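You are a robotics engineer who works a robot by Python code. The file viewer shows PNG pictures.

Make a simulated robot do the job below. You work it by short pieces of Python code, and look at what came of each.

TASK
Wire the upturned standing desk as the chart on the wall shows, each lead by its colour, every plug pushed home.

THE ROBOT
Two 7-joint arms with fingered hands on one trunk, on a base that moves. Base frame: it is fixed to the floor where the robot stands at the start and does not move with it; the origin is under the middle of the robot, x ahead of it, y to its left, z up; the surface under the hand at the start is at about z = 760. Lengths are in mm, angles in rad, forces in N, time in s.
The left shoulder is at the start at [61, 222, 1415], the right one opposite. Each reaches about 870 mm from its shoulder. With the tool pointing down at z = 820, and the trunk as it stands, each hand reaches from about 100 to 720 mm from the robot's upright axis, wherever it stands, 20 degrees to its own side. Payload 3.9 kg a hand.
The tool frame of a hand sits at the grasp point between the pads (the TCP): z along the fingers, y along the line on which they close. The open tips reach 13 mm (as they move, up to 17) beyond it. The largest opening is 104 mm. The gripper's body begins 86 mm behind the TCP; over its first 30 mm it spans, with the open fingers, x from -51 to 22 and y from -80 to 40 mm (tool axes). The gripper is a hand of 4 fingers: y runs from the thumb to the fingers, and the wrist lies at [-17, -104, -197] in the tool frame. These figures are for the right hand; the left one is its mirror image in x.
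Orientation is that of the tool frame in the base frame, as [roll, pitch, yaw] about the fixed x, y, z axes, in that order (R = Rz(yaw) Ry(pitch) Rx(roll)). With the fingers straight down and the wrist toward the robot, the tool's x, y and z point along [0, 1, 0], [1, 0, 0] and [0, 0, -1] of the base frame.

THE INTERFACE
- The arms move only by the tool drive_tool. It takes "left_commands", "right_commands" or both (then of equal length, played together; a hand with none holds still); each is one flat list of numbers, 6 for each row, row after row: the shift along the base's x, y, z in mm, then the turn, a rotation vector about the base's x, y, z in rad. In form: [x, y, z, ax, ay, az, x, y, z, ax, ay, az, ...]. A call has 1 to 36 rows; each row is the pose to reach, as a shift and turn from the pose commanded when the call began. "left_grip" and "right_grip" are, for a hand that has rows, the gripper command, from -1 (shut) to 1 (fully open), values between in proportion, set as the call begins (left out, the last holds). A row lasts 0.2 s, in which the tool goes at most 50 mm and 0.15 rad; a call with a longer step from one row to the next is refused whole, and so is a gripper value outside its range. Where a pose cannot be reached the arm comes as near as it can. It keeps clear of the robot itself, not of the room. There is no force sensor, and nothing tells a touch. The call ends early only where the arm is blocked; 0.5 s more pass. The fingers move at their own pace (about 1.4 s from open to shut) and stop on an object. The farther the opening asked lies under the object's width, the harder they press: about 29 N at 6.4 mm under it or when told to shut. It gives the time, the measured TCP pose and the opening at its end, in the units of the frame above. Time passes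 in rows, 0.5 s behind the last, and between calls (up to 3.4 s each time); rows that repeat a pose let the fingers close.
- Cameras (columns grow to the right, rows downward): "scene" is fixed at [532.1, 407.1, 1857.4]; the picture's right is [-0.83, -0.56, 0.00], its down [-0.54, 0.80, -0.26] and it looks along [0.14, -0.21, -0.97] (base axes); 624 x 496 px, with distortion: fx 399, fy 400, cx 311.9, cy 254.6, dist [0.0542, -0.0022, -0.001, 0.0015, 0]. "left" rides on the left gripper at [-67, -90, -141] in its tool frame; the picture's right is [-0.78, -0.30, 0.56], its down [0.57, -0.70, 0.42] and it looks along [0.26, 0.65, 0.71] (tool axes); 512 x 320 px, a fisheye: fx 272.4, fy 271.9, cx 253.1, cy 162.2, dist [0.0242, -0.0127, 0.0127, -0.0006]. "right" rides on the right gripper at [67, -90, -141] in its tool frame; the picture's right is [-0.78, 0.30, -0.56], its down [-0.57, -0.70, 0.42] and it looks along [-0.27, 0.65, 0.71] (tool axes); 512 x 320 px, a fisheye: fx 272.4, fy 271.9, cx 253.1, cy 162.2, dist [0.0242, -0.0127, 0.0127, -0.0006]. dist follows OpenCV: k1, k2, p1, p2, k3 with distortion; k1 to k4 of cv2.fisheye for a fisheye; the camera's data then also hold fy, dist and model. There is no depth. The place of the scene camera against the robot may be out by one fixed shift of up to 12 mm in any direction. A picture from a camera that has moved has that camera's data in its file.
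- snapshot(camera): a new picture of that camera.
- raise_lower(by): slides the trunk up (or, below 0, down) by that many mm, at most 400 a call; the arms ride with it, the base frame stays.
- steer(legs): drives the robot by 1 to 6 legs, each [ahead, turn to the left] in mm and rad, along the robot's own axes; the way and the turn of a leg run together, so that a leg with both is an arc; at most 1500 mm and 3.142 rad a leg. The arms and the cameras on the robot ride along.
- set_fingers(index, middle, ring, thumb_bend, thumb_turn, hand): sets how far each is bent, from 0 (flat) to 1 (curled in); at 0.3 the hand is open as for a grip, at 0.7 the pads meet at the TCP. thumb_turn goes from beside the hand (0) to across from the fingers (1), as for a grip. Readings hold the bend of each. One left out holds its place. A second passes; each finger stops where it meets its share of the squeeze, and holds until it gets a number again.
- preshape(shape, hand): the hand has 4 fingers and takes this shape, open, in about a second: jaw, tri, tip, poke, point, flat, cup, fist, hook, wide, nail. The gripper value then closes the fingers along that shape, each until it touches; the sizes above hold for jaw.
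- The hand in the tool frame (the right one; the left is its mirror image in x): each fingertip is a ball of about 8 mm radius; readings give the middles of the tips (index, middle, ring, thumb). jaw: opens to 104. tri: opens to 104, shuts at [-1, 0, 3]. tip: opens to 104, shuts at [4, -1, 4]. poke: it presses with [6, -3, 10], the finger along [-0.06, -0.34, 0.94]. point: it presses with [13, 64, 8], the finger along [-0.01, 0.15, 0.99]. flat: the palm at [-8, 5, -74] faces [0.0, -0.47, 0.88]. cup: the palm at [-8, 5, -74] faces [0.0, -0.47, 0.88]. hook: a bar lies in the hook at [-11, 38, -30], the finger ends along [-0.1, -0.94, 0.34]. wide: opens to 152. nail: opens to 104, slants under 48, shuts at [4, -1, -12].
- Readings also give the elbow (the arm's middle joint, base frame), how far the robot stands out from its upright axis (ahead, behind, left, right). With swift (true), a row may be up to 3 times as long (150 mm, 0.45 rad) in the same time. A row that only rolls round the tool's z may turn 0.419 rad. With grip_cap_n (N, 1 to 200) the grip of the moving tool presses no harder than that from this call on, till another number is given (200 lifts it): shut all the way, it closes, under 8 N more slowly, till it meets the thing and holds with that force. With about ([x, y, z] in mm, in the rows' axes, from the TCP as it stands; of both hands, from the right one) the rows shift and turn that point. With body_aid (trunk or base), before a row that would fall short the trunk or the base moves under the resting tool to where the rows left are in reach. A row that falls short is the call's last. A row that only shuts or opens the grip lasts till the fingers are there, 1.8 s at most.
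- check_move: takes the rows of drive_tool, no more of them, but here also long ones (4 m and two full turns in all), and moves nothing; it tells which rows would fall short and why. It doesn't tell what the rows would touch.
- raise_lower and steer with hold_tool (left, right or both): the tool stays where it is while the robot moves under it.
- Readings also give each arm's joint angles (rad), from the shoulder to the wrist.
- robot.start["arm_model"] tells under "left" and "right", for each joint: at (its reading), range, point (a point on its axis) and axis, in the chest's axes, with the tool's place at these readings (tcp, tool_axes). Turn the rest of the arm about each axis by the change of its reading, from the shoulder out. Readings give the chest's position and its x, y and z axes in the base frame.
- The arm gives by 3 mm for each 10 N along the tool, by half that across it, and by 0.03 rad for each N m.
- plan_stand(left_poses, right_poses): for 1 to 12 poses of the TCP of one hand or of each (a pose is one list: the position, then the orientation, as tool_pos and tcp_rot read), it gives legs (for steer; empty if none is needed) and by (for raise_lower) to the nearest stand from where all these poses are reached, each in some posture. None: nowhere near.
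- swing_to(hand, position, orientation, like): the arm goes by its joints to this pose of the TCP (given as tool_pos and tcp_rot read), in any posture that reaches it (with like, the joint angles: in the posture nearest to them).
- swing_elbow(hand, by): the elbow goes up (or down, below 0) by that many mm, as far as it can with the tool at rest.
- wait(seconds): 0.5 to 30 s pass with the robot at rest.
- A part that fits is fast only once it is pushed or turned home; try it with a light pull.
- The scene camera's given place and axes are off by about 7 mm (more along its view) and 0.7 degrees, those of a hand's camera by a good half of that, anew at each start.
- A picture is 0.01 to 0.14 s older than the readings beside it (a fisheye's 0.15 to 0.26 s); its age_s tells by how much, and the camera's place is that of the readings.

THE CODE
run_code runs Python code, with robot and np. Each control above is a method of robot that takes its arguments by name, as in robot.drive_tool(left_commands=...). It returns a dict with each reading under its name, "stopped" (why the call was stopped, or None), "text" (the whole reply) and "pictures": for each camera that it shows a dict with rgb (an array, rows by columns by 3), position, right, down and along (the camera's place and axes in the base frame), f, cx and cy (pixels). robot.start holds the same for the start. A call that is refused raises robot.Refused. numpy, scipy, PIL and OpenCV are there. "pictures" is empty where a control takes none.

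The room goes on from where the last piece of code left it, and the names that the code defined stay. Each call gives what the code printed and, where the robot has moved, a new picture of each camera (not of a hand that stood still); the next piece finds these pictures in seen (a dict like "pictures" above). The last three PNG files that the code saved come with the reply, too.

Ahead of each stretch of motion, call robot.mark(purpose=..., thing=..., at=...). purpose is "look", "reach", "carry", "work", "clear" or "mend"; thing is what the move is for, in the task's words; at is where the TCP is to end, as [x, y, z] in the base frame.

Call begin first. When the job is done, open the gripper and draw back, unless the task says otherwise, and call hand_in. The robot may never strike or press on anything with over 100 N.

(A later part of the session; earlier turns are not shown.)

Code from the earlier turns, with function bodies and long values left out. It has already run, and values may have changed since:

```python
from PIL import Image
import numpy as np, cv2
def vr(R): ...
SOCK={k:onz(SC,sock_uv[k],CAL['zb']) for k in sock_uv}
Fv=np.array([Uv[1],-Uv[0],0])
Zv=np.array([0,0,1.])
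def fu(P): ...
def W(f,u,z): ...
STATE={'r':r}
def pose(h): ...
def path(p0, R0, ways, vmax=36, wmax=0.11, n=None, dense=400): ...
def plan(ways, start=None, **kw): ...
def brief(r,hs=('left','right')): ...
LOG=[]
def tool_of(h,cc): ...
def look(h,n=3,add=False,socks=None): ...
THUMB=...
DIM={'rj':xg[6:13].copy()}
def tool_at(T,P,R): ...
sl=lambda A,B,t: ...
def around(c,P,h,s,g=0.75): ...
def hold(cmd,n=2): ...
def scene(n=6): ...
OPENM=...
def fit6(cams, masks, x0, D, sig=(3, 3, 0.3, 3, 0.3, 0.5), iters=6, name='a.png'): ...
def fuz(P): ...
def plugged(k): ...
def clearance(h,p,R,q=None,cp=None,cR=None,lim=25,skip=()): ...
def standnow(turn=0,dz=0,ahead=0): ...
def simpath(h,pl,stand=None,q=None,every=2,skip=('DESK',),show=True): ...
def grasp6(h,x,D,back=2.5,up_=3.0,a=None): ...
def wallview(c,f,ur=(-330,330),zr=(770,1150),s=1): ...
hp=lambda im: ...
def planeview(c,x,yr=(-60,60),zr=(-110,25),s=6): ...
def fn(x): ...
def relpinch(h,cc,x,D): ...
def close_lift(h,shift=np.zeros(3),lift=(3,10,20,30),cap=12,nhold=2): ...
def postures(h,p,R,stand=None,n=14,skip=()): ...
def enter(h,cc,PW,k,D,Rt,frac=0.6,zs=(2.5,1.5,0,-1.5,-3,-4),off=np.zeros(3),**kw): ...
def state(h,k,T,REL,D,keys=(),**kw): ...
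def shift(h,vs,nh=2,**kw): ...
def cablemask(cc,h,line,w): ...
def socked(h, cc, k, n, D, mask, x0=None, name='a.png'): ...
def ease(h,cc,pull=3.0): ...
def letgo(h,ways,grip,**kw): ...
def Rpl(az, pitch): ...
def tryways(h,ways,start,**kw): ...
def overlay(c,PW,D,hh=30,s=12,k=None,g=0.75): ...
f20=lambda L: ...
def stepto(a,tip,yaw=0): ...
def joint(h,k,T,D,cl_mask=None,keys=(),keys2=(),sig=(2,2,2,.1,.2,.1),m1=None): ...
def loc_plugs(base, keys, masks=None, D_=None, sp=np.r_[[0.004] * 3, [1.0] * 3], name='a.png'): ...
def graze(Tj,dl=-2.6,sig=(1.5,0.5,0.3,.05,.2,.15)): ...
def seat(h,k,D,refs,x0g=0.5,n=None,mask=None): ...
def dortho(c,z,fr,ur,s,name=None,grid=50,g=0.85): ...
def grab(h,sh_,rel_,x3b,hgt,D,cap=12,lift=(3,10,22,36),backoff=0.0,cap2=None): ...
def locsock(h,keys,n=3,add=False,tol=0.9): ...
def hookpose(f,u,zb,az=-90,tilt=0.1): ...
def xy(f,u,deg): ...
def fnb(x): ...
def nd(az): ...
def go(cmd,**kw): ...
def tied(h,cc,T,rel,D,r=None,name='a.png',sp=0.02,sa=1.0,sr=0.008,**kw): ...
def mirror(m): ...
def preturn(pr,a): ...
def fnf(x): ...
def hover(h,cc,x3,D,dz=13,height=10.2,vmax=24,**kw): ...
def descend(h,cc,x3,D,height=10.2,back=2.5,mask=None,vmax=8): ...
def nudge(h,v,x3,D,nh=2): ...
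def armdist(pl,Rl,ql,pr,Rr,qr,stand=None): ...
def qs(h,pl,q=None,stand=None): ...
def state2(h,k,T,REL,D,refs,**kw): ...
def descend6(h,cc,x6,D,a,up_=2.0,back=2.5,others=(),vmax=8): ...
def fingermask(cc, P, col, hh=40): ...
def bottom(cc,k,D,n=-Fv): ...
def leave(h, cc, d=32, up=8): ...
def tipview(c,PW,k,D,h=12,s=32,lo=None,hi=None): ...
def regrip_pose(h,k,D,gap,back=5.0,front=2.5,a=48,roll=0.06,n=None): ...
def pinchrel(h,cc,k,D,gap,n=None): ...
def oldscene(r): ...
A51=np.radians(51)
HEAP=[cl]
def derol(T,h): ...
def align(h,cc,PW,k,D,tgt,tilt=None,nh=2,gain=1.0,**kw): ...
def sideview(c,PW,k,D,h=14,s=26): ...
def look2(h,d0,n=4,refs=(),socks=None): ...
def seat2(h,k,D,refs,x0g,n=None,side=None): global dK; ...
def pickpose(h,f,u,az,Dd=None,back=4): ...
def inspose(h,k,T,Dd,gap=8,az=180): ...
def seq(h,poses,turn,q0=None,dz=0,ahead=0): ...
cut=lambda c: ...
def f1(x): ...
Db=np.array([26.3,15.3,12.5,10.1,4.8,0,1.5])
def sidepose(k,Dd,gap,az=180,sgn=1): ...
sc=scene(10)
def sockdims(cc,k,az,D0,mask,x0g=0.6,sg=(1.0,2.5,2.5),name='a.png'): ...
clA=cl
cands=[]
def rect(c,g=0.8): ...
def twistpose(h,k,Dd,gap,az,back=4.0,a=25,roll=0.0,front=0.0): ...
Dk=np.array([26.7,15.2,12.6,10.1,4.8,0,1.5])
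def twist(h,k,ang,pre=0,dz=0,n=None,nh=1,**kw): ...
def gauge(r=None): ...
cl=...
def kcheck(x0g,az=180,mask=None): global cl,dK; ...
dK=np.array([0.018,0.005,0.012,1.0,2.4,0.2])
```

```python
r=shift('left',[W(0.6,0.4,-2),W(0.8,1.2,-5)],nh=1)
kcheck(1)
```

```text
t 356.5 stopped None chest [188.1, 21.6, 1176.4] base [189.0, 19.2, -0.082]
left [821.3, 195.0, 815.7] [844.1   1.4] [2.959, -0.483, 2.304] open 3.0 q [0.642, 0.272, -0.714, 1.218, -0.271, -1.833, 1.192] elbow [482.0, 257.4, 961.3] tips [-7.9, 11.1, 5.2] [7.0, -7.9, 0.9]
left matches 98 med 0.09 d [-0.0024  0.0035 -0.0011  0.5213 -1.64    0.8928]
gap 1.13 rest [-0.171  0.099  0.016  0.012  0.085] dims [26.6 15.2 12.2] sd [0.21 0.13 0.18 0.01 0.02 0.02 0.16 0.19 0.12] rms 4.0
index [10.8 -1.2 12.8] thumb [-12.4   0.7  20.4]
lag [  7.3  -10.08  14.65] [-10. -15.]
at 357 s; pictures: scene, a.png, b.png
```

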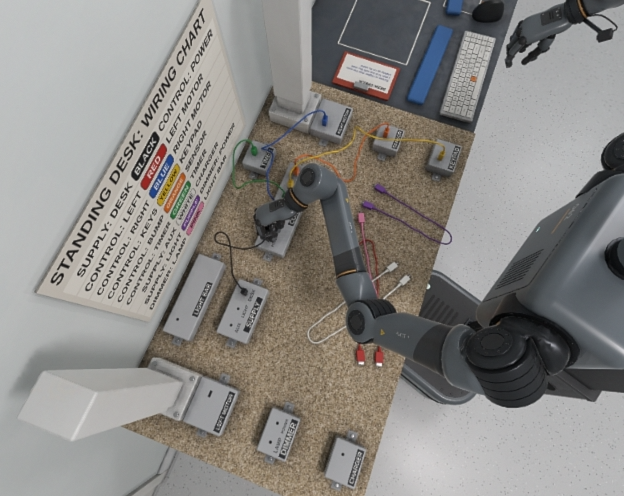

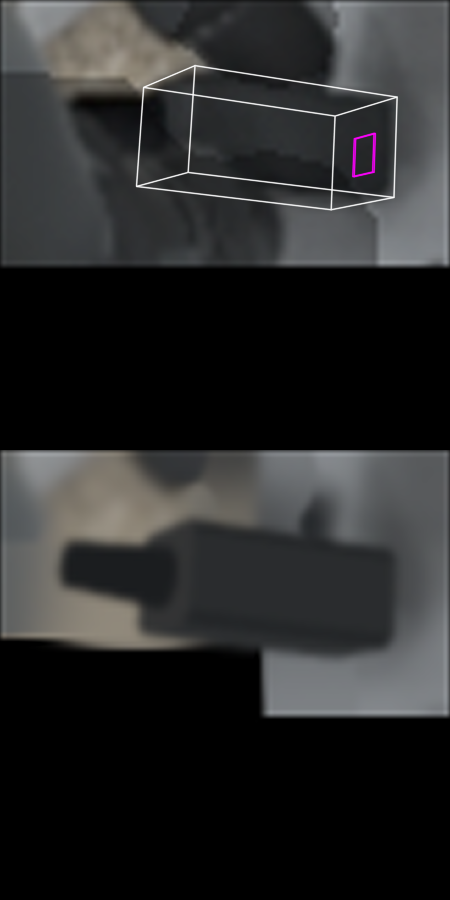

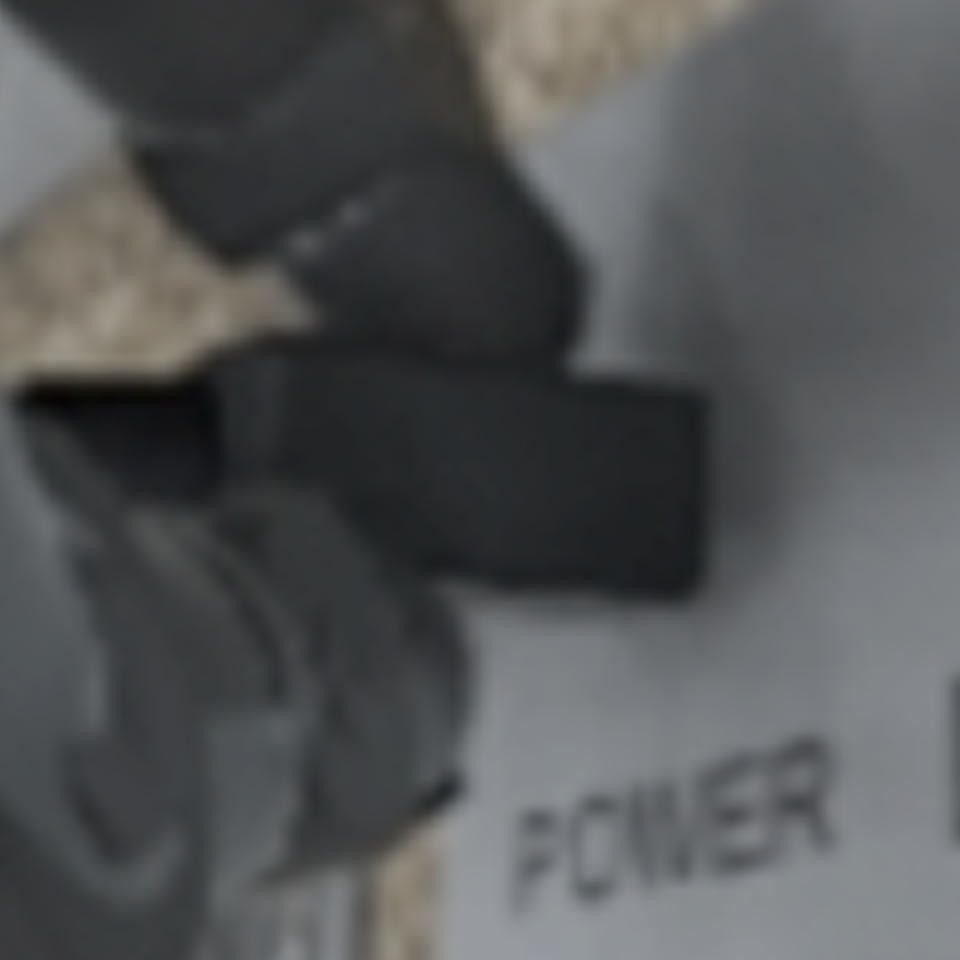

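```python
def refine_plane(cc,ref,fr,ur,z=795.3,maskfn=None,s=3):
    # shift of the rectified picture against a reference picture on the box top
    a=cv2.cvtColor(dortho(ref,z,fr,ur,s,None,grid=0),cv2.COLOR_RGB2GRAY).astype(np.float32);b=cv2.cvtColor(dortho(cc,z,fr,ur,s,None,grid=0),cv2.COLOR_RGB2GRAY).astype(np.float32)
    hp=lambda x:cv2.GaussianBlur(x,(0,0),s*0.8)-cv2.GaussianBlur(x,(0,0),s*4);a,b=hp(a),hp(b);m=3*s
    sc_=cv2.matchTemplate(b,a[m:-m,m:-m],cv2.TM_CCOEFF_NORMED);sc2=cv2.resize(sc_,None,fx=10,fy=10,interpolation=cv2.INTER_CUBIC);i,j=np.unravel_index(sc2.argmax(),sc2.shape)
    return -((i+.5)/10-.5-m)/s,-((j+.5)/10-.5-m)/s,sc2.max()
ref=cands[-1]
for nm,fr,ur in (('POWER',(817,838),(-20,26)),('LEFT',(817,840),(-60,-17)),('hole',(838,858),(-54,-24))): print(nm,np.round(refine_plane(cl,ref,fr,ur),2),np.round(refine_plane(clA,ref,fr,ur),2))
Image.fromarray(np.hstack([rect(cl),rect(ref)])).save('a.png');print(fuz(SOCK['C_POWER']-cl['position']))
```

```text
POWER [0.52 0.15 0.87] [0.12 0.42 0.85]
LEFT [0.28 0.12 0.87] [-0.08  0.48  0.88]
hole [0.22 0.12 0.97] [-0.08  0.38  0.98]
[ 46.33727117 155.57218694 -95.11957541]
at 357 s; pictures: a.png
```

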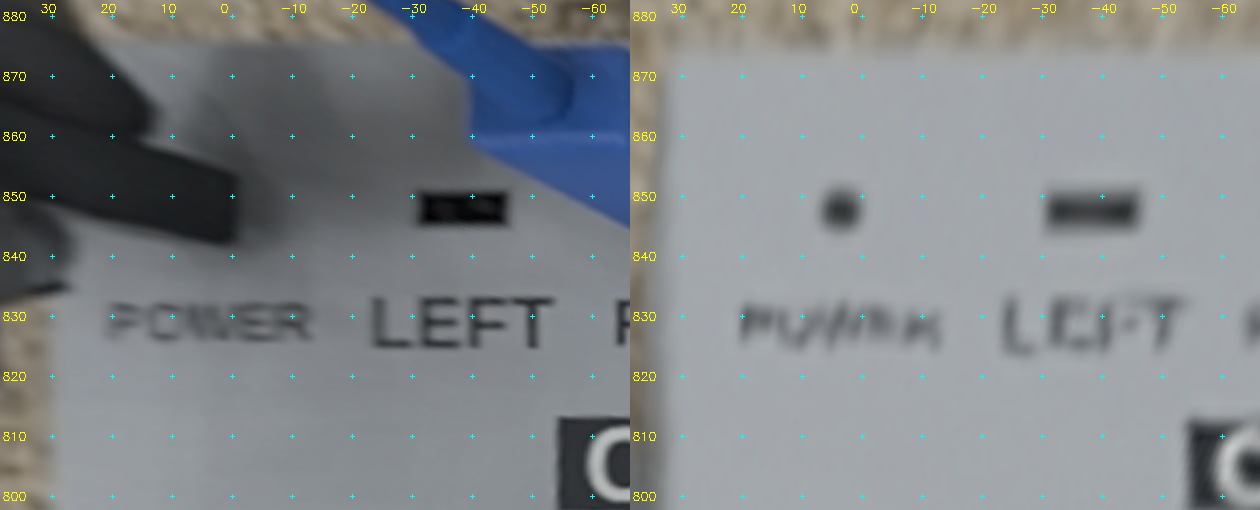

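```python
p2,R2=tool_of('left',cl);FREE2=W(3.0,-3.0,0.5);e=p2-STATE['cmd'][0]-FREE2
r=shift('left',[e*0.5,e*0.97,e*0.97+Zv*5],nh=1)
kcheck(1);print(np.round(refine_plane(cl,ref,(817,838),(-20,26)),2))
```

```text
t 357.4 stopped None chest [189.7, 21.4, 1174.6] base [188.9, 19.2, -0.08]
left [821.7, 195.0, 816.9] [844.5   1.3] [2.981, -0.499, 2.299] open 2.6 q [0.656, 0.265, -0.707, 1.208, -0.257, -1.848, 1.175] elbow [485.8, 251.7, 968.0] tips [-8.7, 10.4, 4.0] [6.7, -9.7, 1.6]
left matches 92 med 0.1 d [ 0.0006  0.0031 -0.006   0.3848 -1.8144  1.5408]
gap 1.19 rest [-0.139  0.099 -0.008 -0.013  0.086] dims [26.5 15.2 12.2] sd [0.19 0.12 0.19 0.01 0.01 0.02 0.16 0.19 0.12] rms 4.5
index [11.4 -3.1 14.2] thumb [-13.1  -0.5  20.7]
lag [ 4.07 -3.75 -2.96] [15. -1.]
[0.48 0.18 0.87]
at 357 s; pictures: scene, a.png, b.png
```

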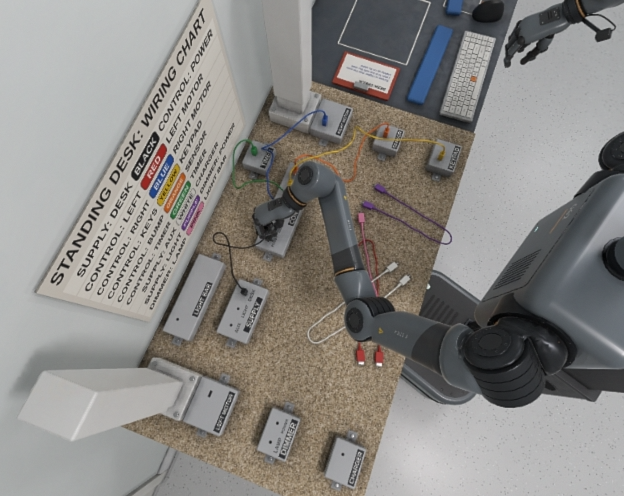

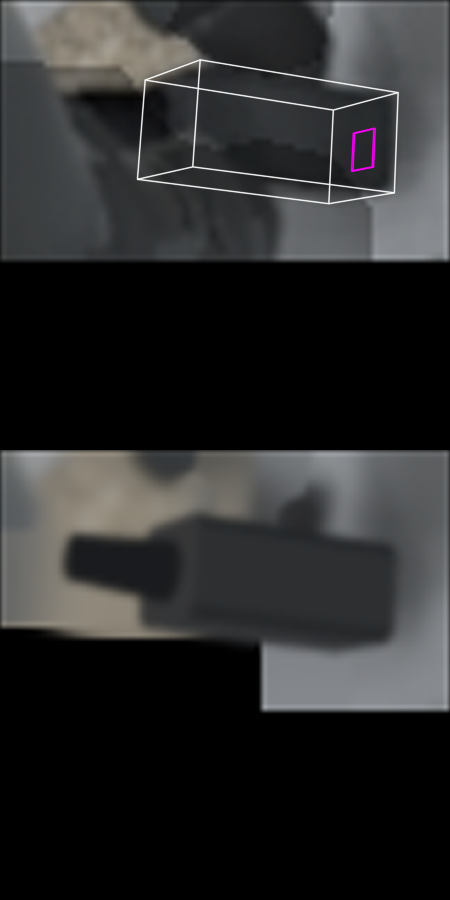

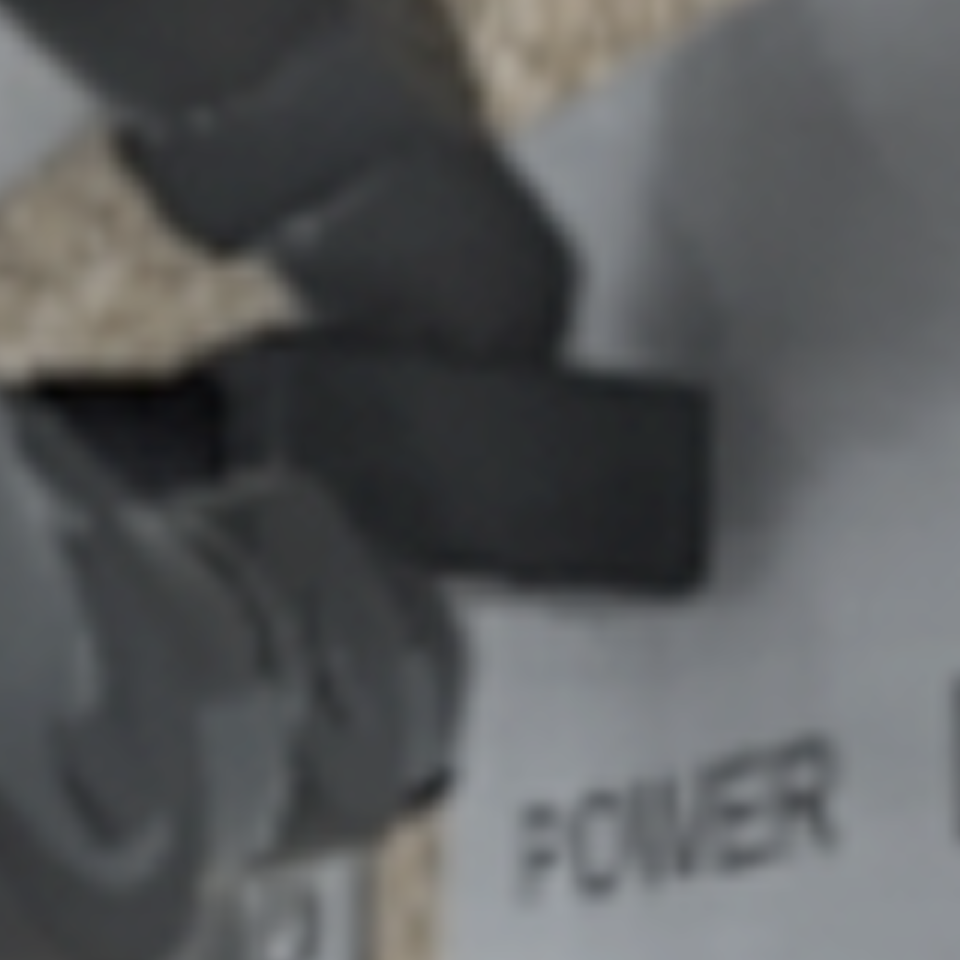

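```python
FREE=W(4,-4,0.5);p2,R2=tool_of('left',cl);pc_,Rc_=STATE['cmd']
pr_,Rr_=twistpose('left','C_POWER',Dk,1.1,275,back=Dk[0]/2+3.0,a=30,roll=0.08)
for t in ((-7.5,9,4),(1,-12,3)): print(np.round(fuz(pr_+Rr_@np.array(t)-SOCK['C_POWER']),1))
e=(p2-pc_-FREE);dp=pr_-FREE-pc_;w=vr(Rr_@Rc_.T);print(np.round(fuz(dp),1),np.round(fuz(w),2))
rows=[np.r_[e,0,0,0]]*2+[np.r_[e+(dp-e)*f_,w*f_] for f_ in (0.4,0.85,1,1)]
r=go({'left_commands':[float(v) for q in rows for v in q]},left_grip=-0.6);STATE['cmd']=(pr_-FREE,Rr_)
kcheck(1,mask=OPENM['left'])
```

```text
[10.  -0.1 30.5]
[-12.6   0.7  30.9]
[ 0.3  4.4 11.8] [ 0.01 -0.08 -0.14]
t 358.8 stopped None chest [188.1, 22.2, 1174.1] base [189.0, 19.2, -0.08]
left [819.3, 197.8, 830.9] [842.8   4.6] [2.897, -0.482, 2.195] open 22.0 q [0.578, 0.347, -0.75, 1.382, -0.321, -1.791, 1.126] elbow [468.4, 281.0, 955.8] tips [-8.3, 17.4, 3.7] [0.2, -19.9, 2.2]
left matches 82 med 0.09 d [-0.0124  0.0063 -0.0055  0.8713 -2.4049  1.9754]
gap 0.81 rest [-0.074  0.118  0.029  0.019  0.093] dims [26.5 15.3 12.5] sd [0.16 0.09 0.16 0.01 0.01 0.01 0.14 0.18 0.08] rms 4.8
index [14.8  1.1 29.7] thumb [-23.2  -3.2  27.1]
lag [ 0.59 -4.47 -2.01] [ 3. -3.]
at 359 s; pictures: scene, left, a.png, b.png
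```

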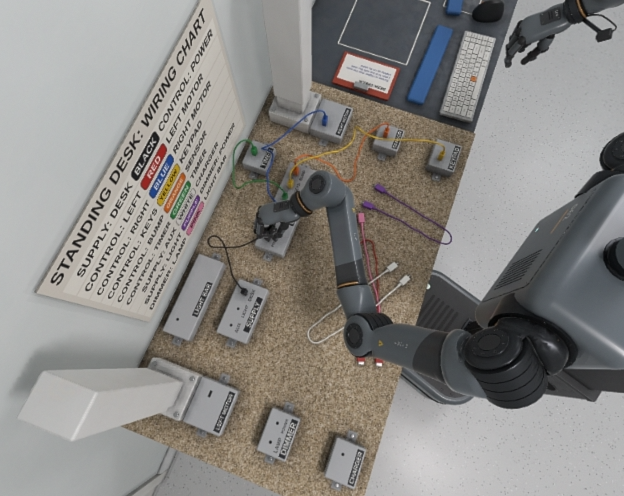

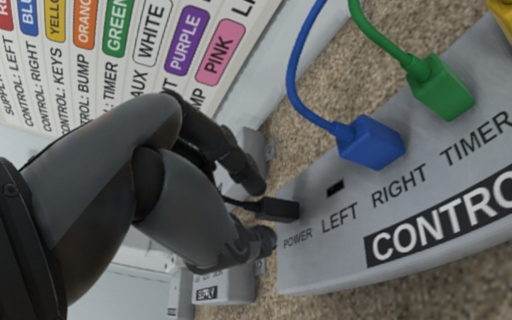

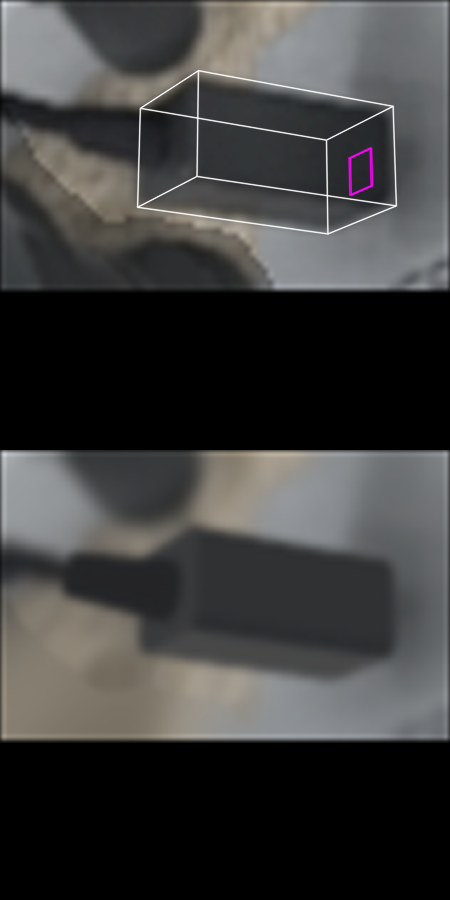

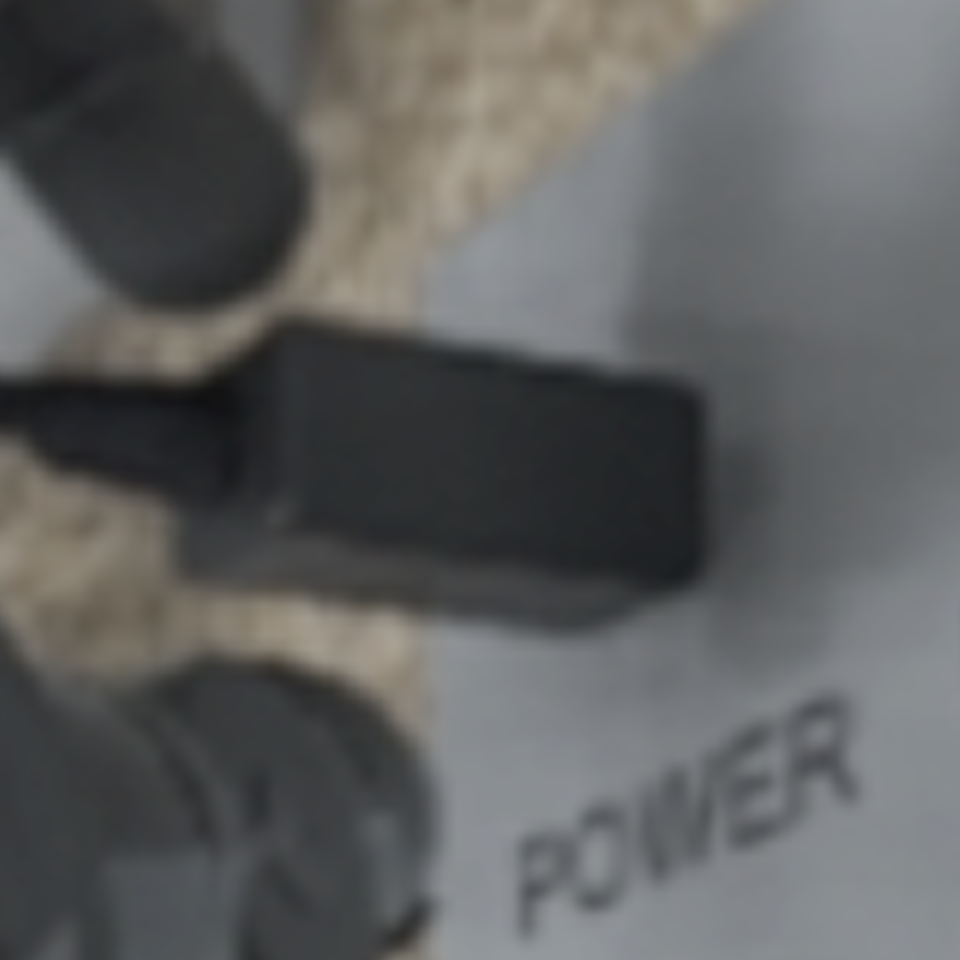

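```python
s0=W(3.2,0.7,2.2)
r=shift('left',[s0],nh=0)
r=shift('left',[W(0,0,0),W(0,0,0),W(-0.4,0.8,-3.5),W(-1.2,2.2,-8),W(-1.6,3.0,-11)],nh=1,left_grip=-1,grip_cap_n=16)
kcheck(0.8);print(np.round(refine_plane(cl,ref,(817,838),(-20,26)),2))
```

```text
t 359.4 stopped None chest [188.0, 22.3, 1174.1] base [189.0, 19.2, -0.08]
left [821.9, 199.6, 833.7] [845.8   5.7] [2.897, -0.481, 2.197] open 21.5 q [0.585, 0.349, -0.745, 1.375, -0.316, -1.787, 1.121] elbow [472.8, 282.3, 958.4] tips [-8.3, 17.4, 3.7] [-0.5, -18.7, 1.9]
t 361.7 stopped None chest [186.0, 20.7, 1175.8] base [189.0, 19.2, -0.08]
left [821.7, 199.4, 832.6] [845.5   5.6] [2.877, -0.469, 2.203] open 4.4 q [0.581, 0.349, -0.747, 1.374, -0.33, -1.773, 1.134] elbow [472.0, 281.6, 957.0] tips [-6.5, 5.0, 3.2] [2.3, -9.1, 0.3]
left matches 81 med 0.08 d [-0.0027  0.004  -0.0008  0.6712 -1.9417  1.4041]
gap 0.19 rest [ 0.172 -0.102  0.01  -0.014  0.118] dims [26.7 15.2 12.4] sd [0.19 0.1  0.16 0.01 0.01 0.01 0.18 0.19 0.09] rms 4.5
index [ 7.1 -1.1 31.7] thumb [-9.3  0.8 34.9]
lag [ 3.51 -8.03  9.97] [-19.  -9.]
[ 0.48 -0.18  0.89]
at 362 s; pictures: scene, left, a.png, b.png
```

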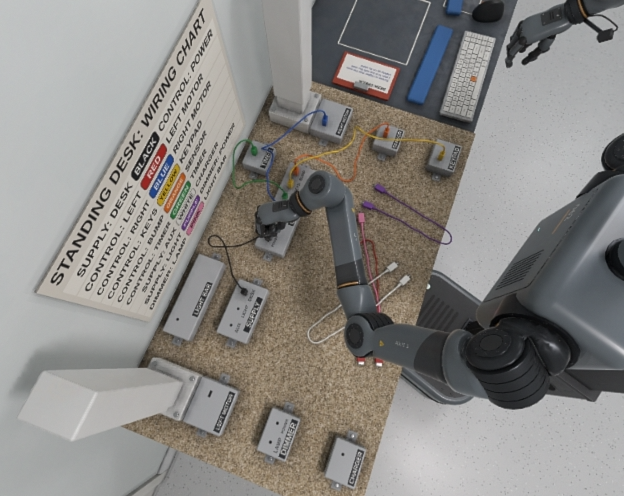

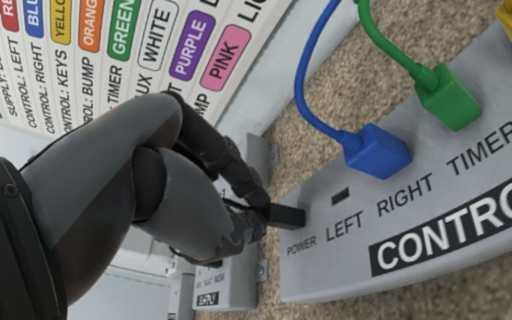

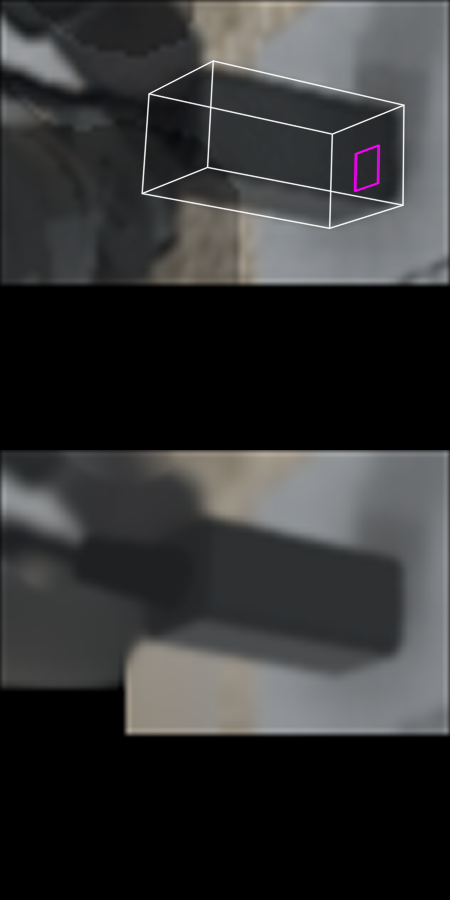

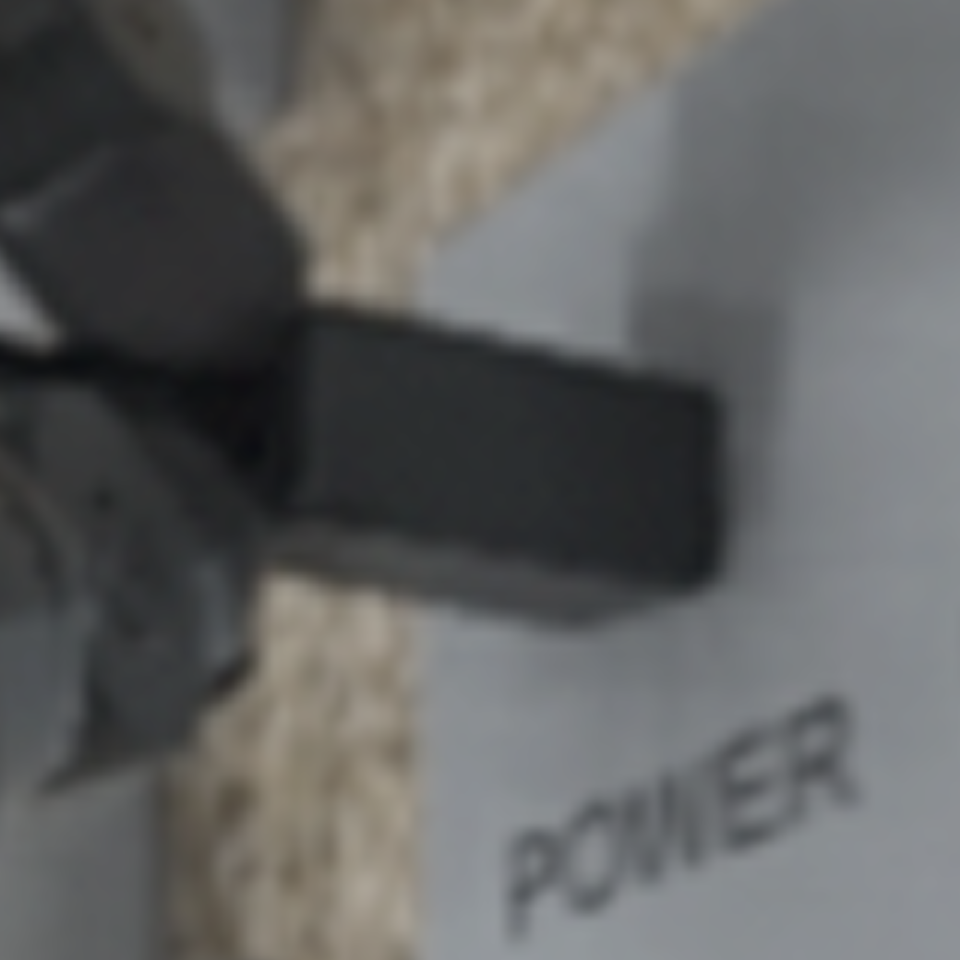

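```python
Db=Dk.copy();DIM['round']=Db;plugged('C_POWER')
xW1=fit6([sc],[None],np.r_[xy(500,-46,-120),0,0,0],Db,sig=(4,4,0.3,0.2,0.03,0.03),name=None)
xW2=fit6([sc],[None],np.r_[xy(454,-27,-120),0,0,0],Db,sig=(4,4,0.3,0.2,0.03,0.03),name=None)
xW2s=fit6([sc],[None],np.r_[xy(454,-27,-120),1.3,0,np.pi/2],Db,sig=(4,4,0.3,0.2,0.03,0.03),name=None)
for x in (xW1,xW2): print(fu(x[:2]),np.degrees(x[2]-0.231))
for c_ in HEAP[:1]: dortho(c_,763,(410,680),(-190,240),3,'a.png',grid=50)
Image.fromarray(np.hstack([around(HEAP[1],np.r_[xW1[:2],765],22,14),around(HEAP[1],np.r_[xW2[:2],765],22,14)])).save('b.png')
```

```text
fit [500.29  65.71  -1.92   0.01  -0.    -0.  ] sd [0.3  0.49 0.02 0.2  0.03 0.03] rms [11.18]
fit [452.71  78.71  -1.82  -0.01  -0.     0.  ] sd [0.28 0.5  0.02 0.2  0.03 0.03] rms [11.06]
fit [452.76  79.45  -1.82   1.31  -0.     1.57] sd [0.36 0.6  0.03 0.2  0.03 0.03] rms [12.99]
[502.  -50.8] -123.05157782947734
[458.7 -27.2] -117.29256764055171
at 362 s; pictures: a.png, b.png
```

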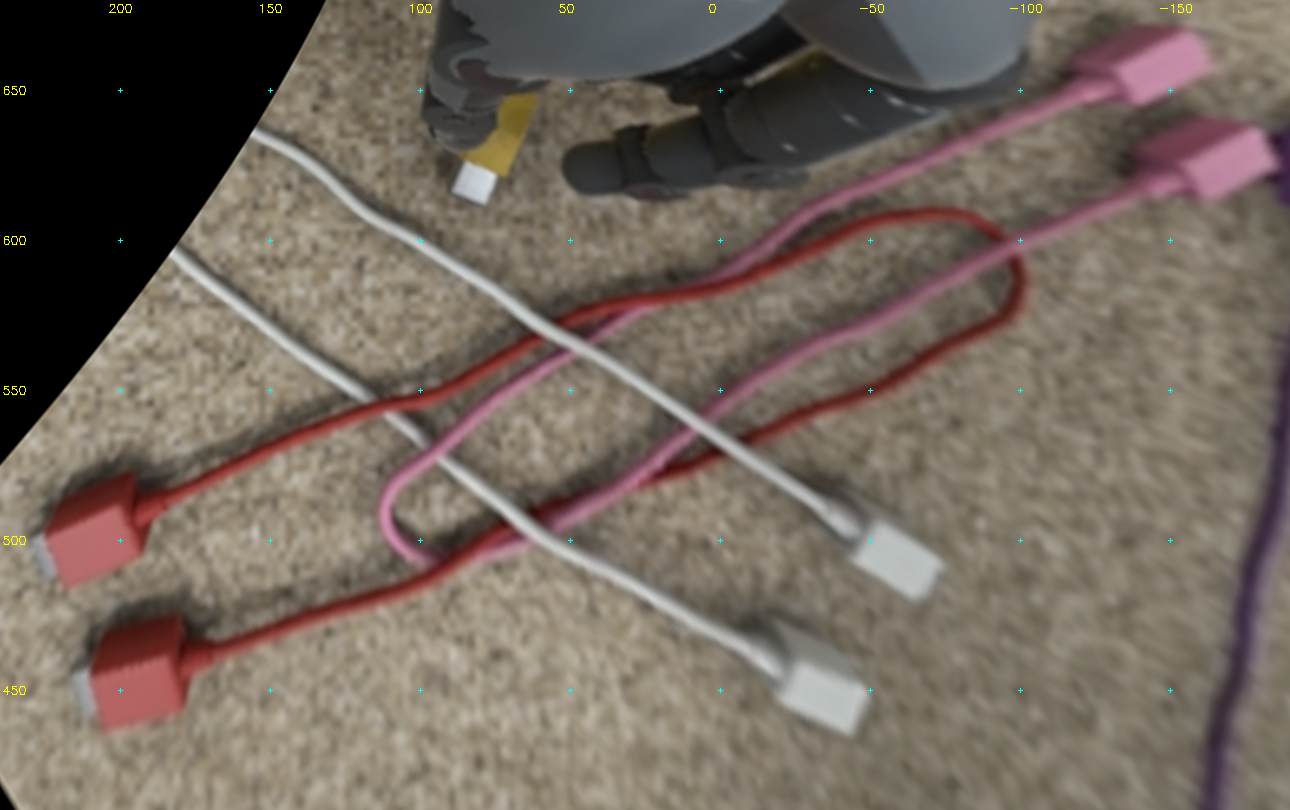

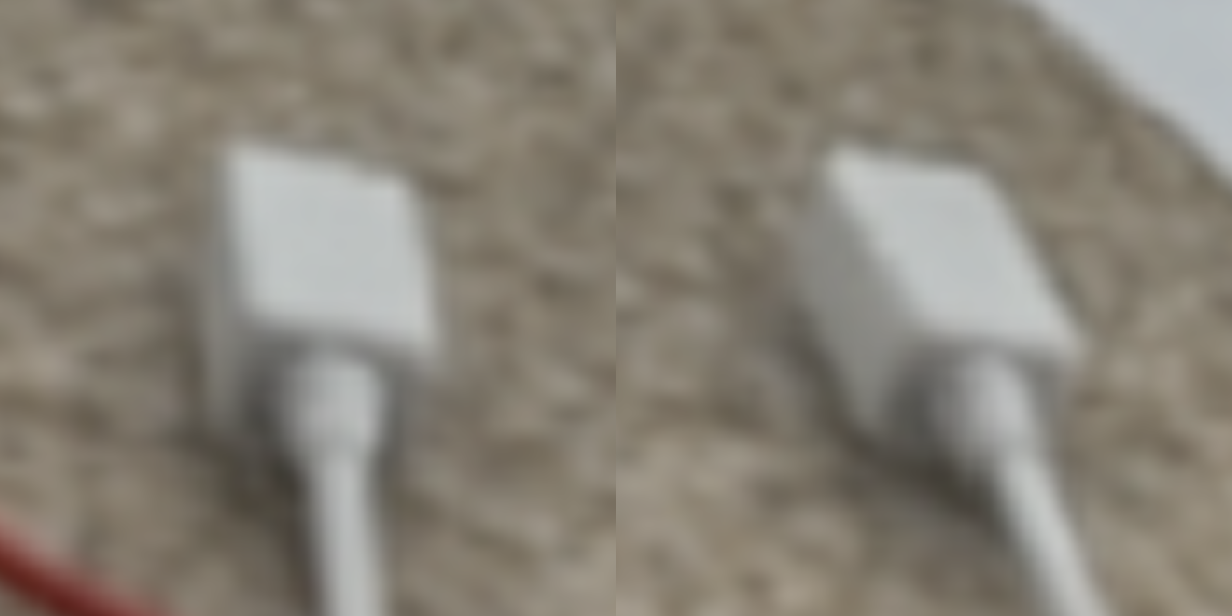

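```python
p2,R2=tool_of('left',cl)
pW,RW,TW=grasp6('left',xW1,Db,back=4,up_=9.3-Db[2]/2,a=A51)
w1=(p2-R2[:,2]*26+Zv*8-Fv*4,R2)
ways=[w1,(W(770,-25,905),sl(R2,RW,0.15)),(W(620,-35,880),sl(R2,RW,0.65)),(pW+Zv*55+Fv*15,sl(R2,RW,0.97)),(pW+Zv*20,RW)]
print(tryways('left',ways,(p2,R2),vmax=42,wmax=0.13));simpath('left',path(p2,R2,ways,vmax=42,wmax=0.13),every=2)
Tl=TW
for hd in (0.35,0.55):
    print(hd);seq('left',[('hold',tool_at(Tl,W(620,380,900),Rpl(215,70))),('CHARGER',inspose('left','CHARGER',Tl,Db)),('pk1',pickpose('left',660,-138,-66)),('D_LAMP',inspose('left','D_LAMP',Tl,Db))],hd+0.311)
```

```text
(16, "left hand would fall short: row 12, 13, 14, 15, 16 (row 12: the arm would meet the robot's body; short by 34.0 mm and 0.122 rad; another posture of the arm reaches the last pose; with body_aid the robot looks for a place from whic")
0 [845.  -2. 848.] [ 0.59  0.31 -0.71  1.38 -0.37 -1.79  1.09] e 0 elb [519. 157. 957.] {'P_C_POWER': ('th1', 12), 'Q_C_POWER': ('idx1', 2)}
2 [799. -21. 897.] [ 0.51  0.28 -0.63  1.66 -0.38 -1.91  0.97] e 0 elb [501. 159. 943.] {}
4 [736. -29. 904.] [ 0.32  0.23 -0.57  1.97 -0.38 -1.91  0.89] e 0 elb [451. 170. 914.] {}
6 [684. -32. 896.] [ 0.11  0.19 -0.54  2.2  -0.3  -1.83  0.83] e 0 elb [391. 184. 894.] {}
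8 [633. -34. 884.] [-0.12  0.18 -0.52  2.4  -0.17 -1.69  0.78] e 0 elb [325. 205. 888.] {}
10 [577. -39. 864.] [-0.39  0.19 -0.51  2.48  0.01 -1.47  0.69] e 36 elb [246. 231. 902.] {}
12 [525. -43. 827.] [-0.64  0.24 -0.45  2.48  0.31 -1.19  0.52] e 52 elb [180. 260. 936.] {}
14 [506. -43. 788.] [-0.71  0.3  -0.44  2.47  0.42 -1.02  0.44] e 0 elb [168. 277. 950.] {}
0.35
   hold [ 0.02  1.1  -0.29  2.26  0.87 -0.77 -0.46] e 0 0 margin 0.25 3 elb [ 123.  461. 1038.] {}
   CHARGER [-0.48  0.82  0.32  2.02  1.99 -1.14 -2.25] e 0 0 margin 0.49 3 elb [  12.  378. 1002.] {}
   pk1 [-0.01 -0.26 -1.07  1.41 -0.62 -0.98  1.75] e 0 7 margin 0.14 1 elb [221. 121. 904.] {}
   D_LAMP [ 0.59  1.34 -1.24  1.39  0.05  0.79  0.04] e 0 0 margin 1.12 3 elb [ 196.  498. 1119.] {}
0.55
   hold [ 0.38  0.92 -0.58  2.12  0.88 -0.85 -0.52] e 0 0 margin 0.39 3 elb [ 125.  449. 1015.] {}
   CHARGER [-0.15  0.96 -0.03  1.94  2.02 -1.06 -2.23] e 0 0 margin 0.57 3 elb [   1.  402. 1008.] {}
   pk1 [ 0.1  -0.32 -1.24  1.28 -0.51 -0.96  1.78] e 0 20 margin 0.08 1 elb [221. 122. 912.] {}
   D_LAMP [ 1.02  1.09 -1.67  1.25  0.2   0.82  0.  ] e 0 0 margin 0.89 2 elb [ 201.  490. 1126.] {}
at 362 s; pictures: scene
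```

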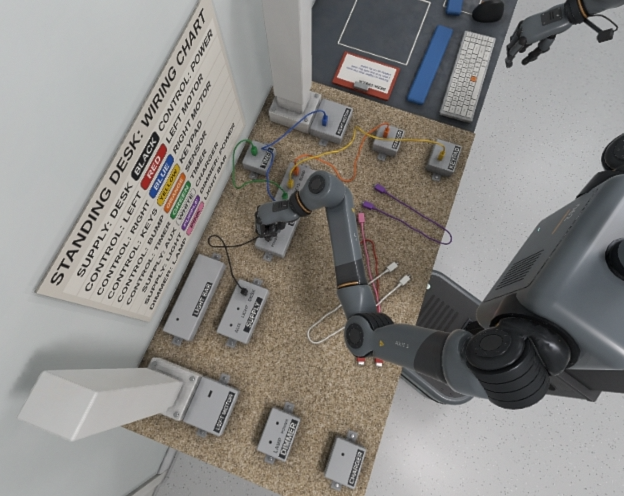

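```python
TURN=0.66
hv=preturn((pW+Zv*75,RW),TURN)
ways=[w1,(W(770,-40,905),sl(R2,hv[1],0.12)),(W(600,-150,890),sl(R2,hv[1],0.6)),hv]
t_=tryways('left',ways,(p2,R2),vmax=44,wmax=0.13);print(t_,np.round(fuz(hv[0])));simpath('left',path(p2,R2,ways,vmax=44,wmax=0.13),every=3)
pr,Rr=pose('right');qr=np.array(STATE['r']['right_joint angles'])
for a in (0.2,0.4,0.66): print(np.round(fuz(preturn((pr,Rr),-a)[0])),clearance('right',*preturn((pr,Rr),-a),qr,*standnow(a),lim=90))
```

```text
(18, 'every row is in reach') [ 429. -234.  843.]
0 [845.  -2. 849.] [ 0.59  0.31 -0.7   1.38 -0.37 -1.8   1.09] e 0 elb [520. 157. 957.] {'P_C_POWER': ('th1', 13), 'Q_C_POWER': ('idx1', 2)}
3 [760. -46. 905.] [ 0.46  0.23 -0.64  1.79 -0.37 -1.95  0.87] e 0 elb [485. 152. 932.] {}
6 [685. -94. 901.] [ 0.3   0.11 -0.62  2.03 -0.26 -1.91  0.73] e 0 elb [433. 141. 907.] {}
9 [ 612. -143.  892.] [ 0.17  0.05 -0.65  2.17 -0.05 -1.83  0.65] e 0 elb [390. 139. 894.] {}
12 [ 527. -188.  875.] [ 0.03  0.07 -0.74  2.26  0.2  -1.67  0.6 ] e 0 elb [351. 159. 887.] {}
15 [ 441. -229.  847.] [-0.07  0.13 -0.84  2.24  0.45 -1.43  0.5 ] e 0 elb [326. 184. 886.] {}
16 [ 429. -234.  843.] [-0.07  0.15 -0.85  2.22  0.49 -1.39  0.49] e 0 elb [327. 188. 886.] {}
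[ 508. -593.  938.] {}
[ 614. -518.  938.] {}
[ 727. -392.  938.] {'ORARCH': ('th1', 53)}
at 362 s; pictures: scene
```

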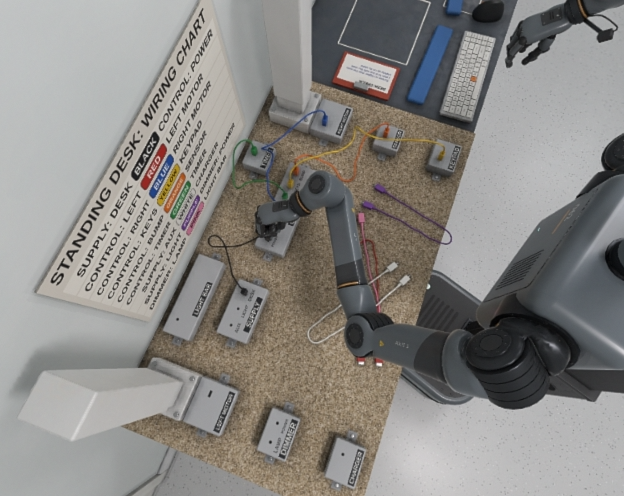

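```python
robot.mark(purpose='clear',thing='black plug in CONTROL: POWER',at=[float(v) for v in w1[0]])
FREE=W(0.6,-4.5,-2.0);e=p2-STATE['cmd'][0]-FREE
shift('left',[e*0.6,e+Zv*1.0],nh=0)
robot.mark(purpose='reach',thing='upper plug of the white lead',at=[float(v) for v in pW])
cmd=plan({'left':ways},start={'left':(p2+Zv*1,R2)},vmax=44,wmax=0.13)
cmd['left_commands']=[0.]*12+cmd['left_commands']
r=go(cmd,left_grip=-0.56)
if r is not None:
    r=robot.steer(legs=[[0,TURN]]);STATE['r']=r;LOG.append(r);brief(r)
    cl=look('left')
    xW1=fit6([cl],[OPENM['left']],xW1,Db,sig=(3,3,0.2,0.2,0.03,0.03));print(fu(xW1[:2]),np.degrees(xW1[2]-0.231));relpinch('left',cl,xW1,Db)
    Image.fromarray(around(cl,np.r_[xW1[:2],765],50,8)).save('b.png')
```

```text
t 362.6 stopped None chest [188.7, 21.4, 1175.5] base [188.9, 19.2, -0.08]
left [824.0, 200.7, 833.5] [848.1   6.3] [2.896, -0.478, 2.198] open 3.2 q [0.588, 0.347, -0.74, 1.374, -0.319, -1.785, 1.115] elbow [473.0, 281.3, 956.9] tips [-6.9, 4.4, 2.7] [2.7, -9.6, 1.6]
t 367.5 stopped None chest [188.5, 21.5, 1175.7] base [189.0, 19.2, -0.08]
left [471.0, -127.7, 845.7] [ 429.1 -232.4] [-2.971, 0.654, 0.848] open 23.9 q [0.019, 0.244, -0.892, 2.243, 0.548, -1.353, 0.578] elbow [306.1, 282.3, 890.9] tips [-7.9, 18.1, 4.2] [-0.4, -19.7, 2.3]
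t 369.8 stopped None chest [189.1, 21.4, 1175.7] base [189.2, 24.1, 0.569]
left [505.6, 75.4, 846.0] [509.4 -42.6] [-2.968, 0.654, 1.507] open 23.9 q [0.017, 0.244, -0.89, 2.244, 0.548, -1.351, 0.578] elbow [122.6, 298.8, 891.3] tips [-7.9, 18.1, 4.2] [-0.4, -19.7, 2.3]
right [798.2, -216.0, 937.5] [ 727.4 -393.4] [3.124, 0.01, 2.806] open 26.2 q [0.798, 2.204, -1.306, 1.854, 2.756, -0.768, -1.337] elbow [480.5, -356.3, 1314.2] tips [7.9, 19.8, 3.8] [0.0, -22.1, 2.4]
left matches 432 med 0.09 d [ 0.0001  0.0018 -0.0028 -1.465   0.8367 -1.1343]
fit [500.22  67.59  -1.86   0.01   0.    -0.  ] sd [1.82 0.75 0.08 0.2  0.03 0.03] rms [9.89]
[502.4 -49. ] -119.89984133483644
pinch rel plug [-5.5   0.41 80.66] height 86.98 ball line [ 0.075  0.997 -0.009]
at 370 s; pictures: scene, right, left, a.png, b.png
```

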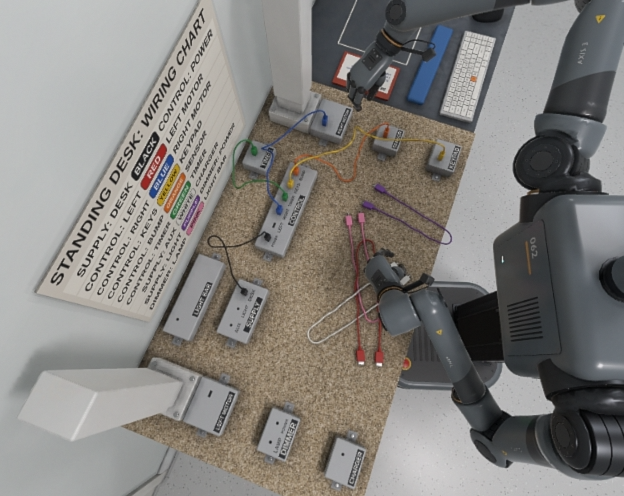

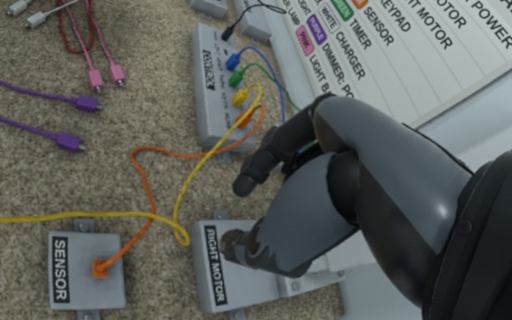

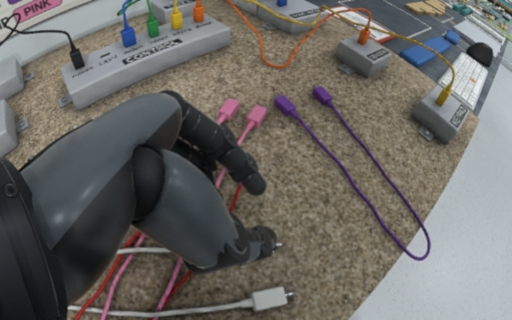

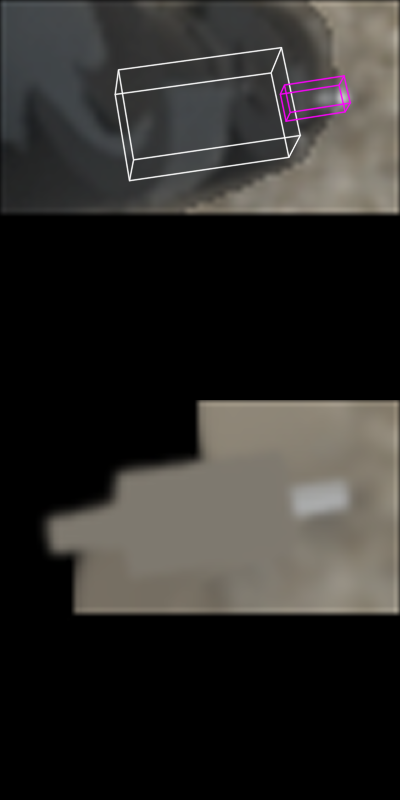

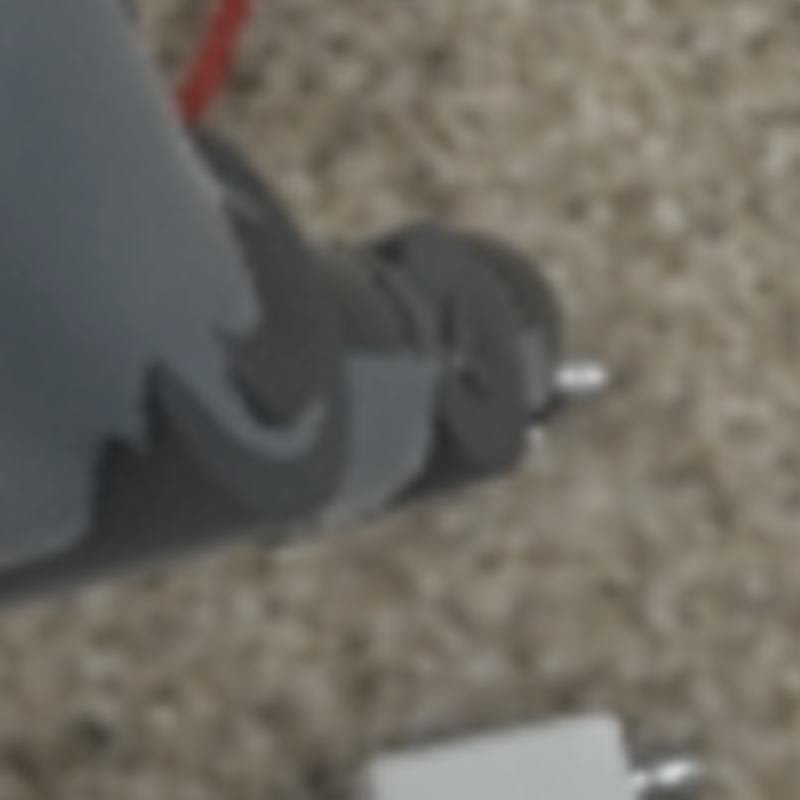

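```python
cr=look('right')
xW1=fit6([sc,HEAP[1],cr],[None,None,None],np.r_[xy(502,-50,-122),0,0,0],Db,sig=(3,3,0.2,0.2,0.03,0.03),name=None);print(fu(xW1[:2]),np.degrees(xW1[2]-0.231))
xW2=fit6([sc,cl,cr],[None,OPENM['left'],None],xW2,Db,sig=(3,3,0.2,0.2,0.03,0.03),name=None);print(fu(xW2[:2]),np.degrees(xW2[2]-0.231))
A53=np.radians(53)
pW,RW,TW=grasp6('left',xW1,Db,back=4,up_=9.3-Db[2]/2,a=A53)
r=go(hold(plan({'left':[(pW+Zv*17,RW)]},start={'left':tool_of('left',cl)},vmax=26),1))
cl=look('left')
xW1=fit6([cl],[OPENM['left']],xW1,Db,sig=(2,2,0.2,0.2,0.03,0.03));print(fu(xW1[:2]),np.degrees(xW1[2]-0.231));relpinch('left',cl,xW1,Db)
Image.fromarray(around(cl,np.r_[xW1[:2],765],50,8)).save('b.png')
```

```text
right matches 343 med 0.09 d [-0.0016  0.0004 -0.0011  0.668  -0.355   0.4183]
fit [499.81  66.66  -1.91   0.47   0.04  -0.01] sd [0.13 0.18 0.01 0.11 0.01 0.02] rms [12.27, 10.04, 7.57]
[501.8 -49.8] -122.861857959411
fit [452.99  79.52  -1.82   0.35   0.08  -0.02] sd [0.05 0.09 0.   0.14 0.01 0.01] rms [11.11, 8.45, 8.1]
[459.2 -26.5] -117.27781697147626
t 371.2 stopped None chest [189.2, 21.8, 1175.7] base [189.2, 24.1, 0.569]
left [500.6, 72.9, 784.8] [504.  -43.9] [-2.987, 0.586, 1.517] open 23.9 q [-0.042, 0.279, -0.96, 2.138, 0.429, -1.192, 0.532] elbow [99.7, 296.8, 889.9] tips [-7.9, 18.1, 4.2] [-0.4, -19.7, 2.3]
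left matches 422 med 0.08 d [ 0.0079  0.0078  0.001  -1.6003  1.9204 -0.6583]
fit [500.63  66.4   -1.92   0.5    0.09  -0.03] sd [0.13 0.13 0.01 0.19 0.02 0.02] rms [10.72]
[502.5 -50.2] -123.14905149571004
pinch rel plug [-2.82 -2.65 18.34] height 25.39 ball line [0.001 1.    0.018]
at 371 s; pictures: scene, left, a.png, b.png
```

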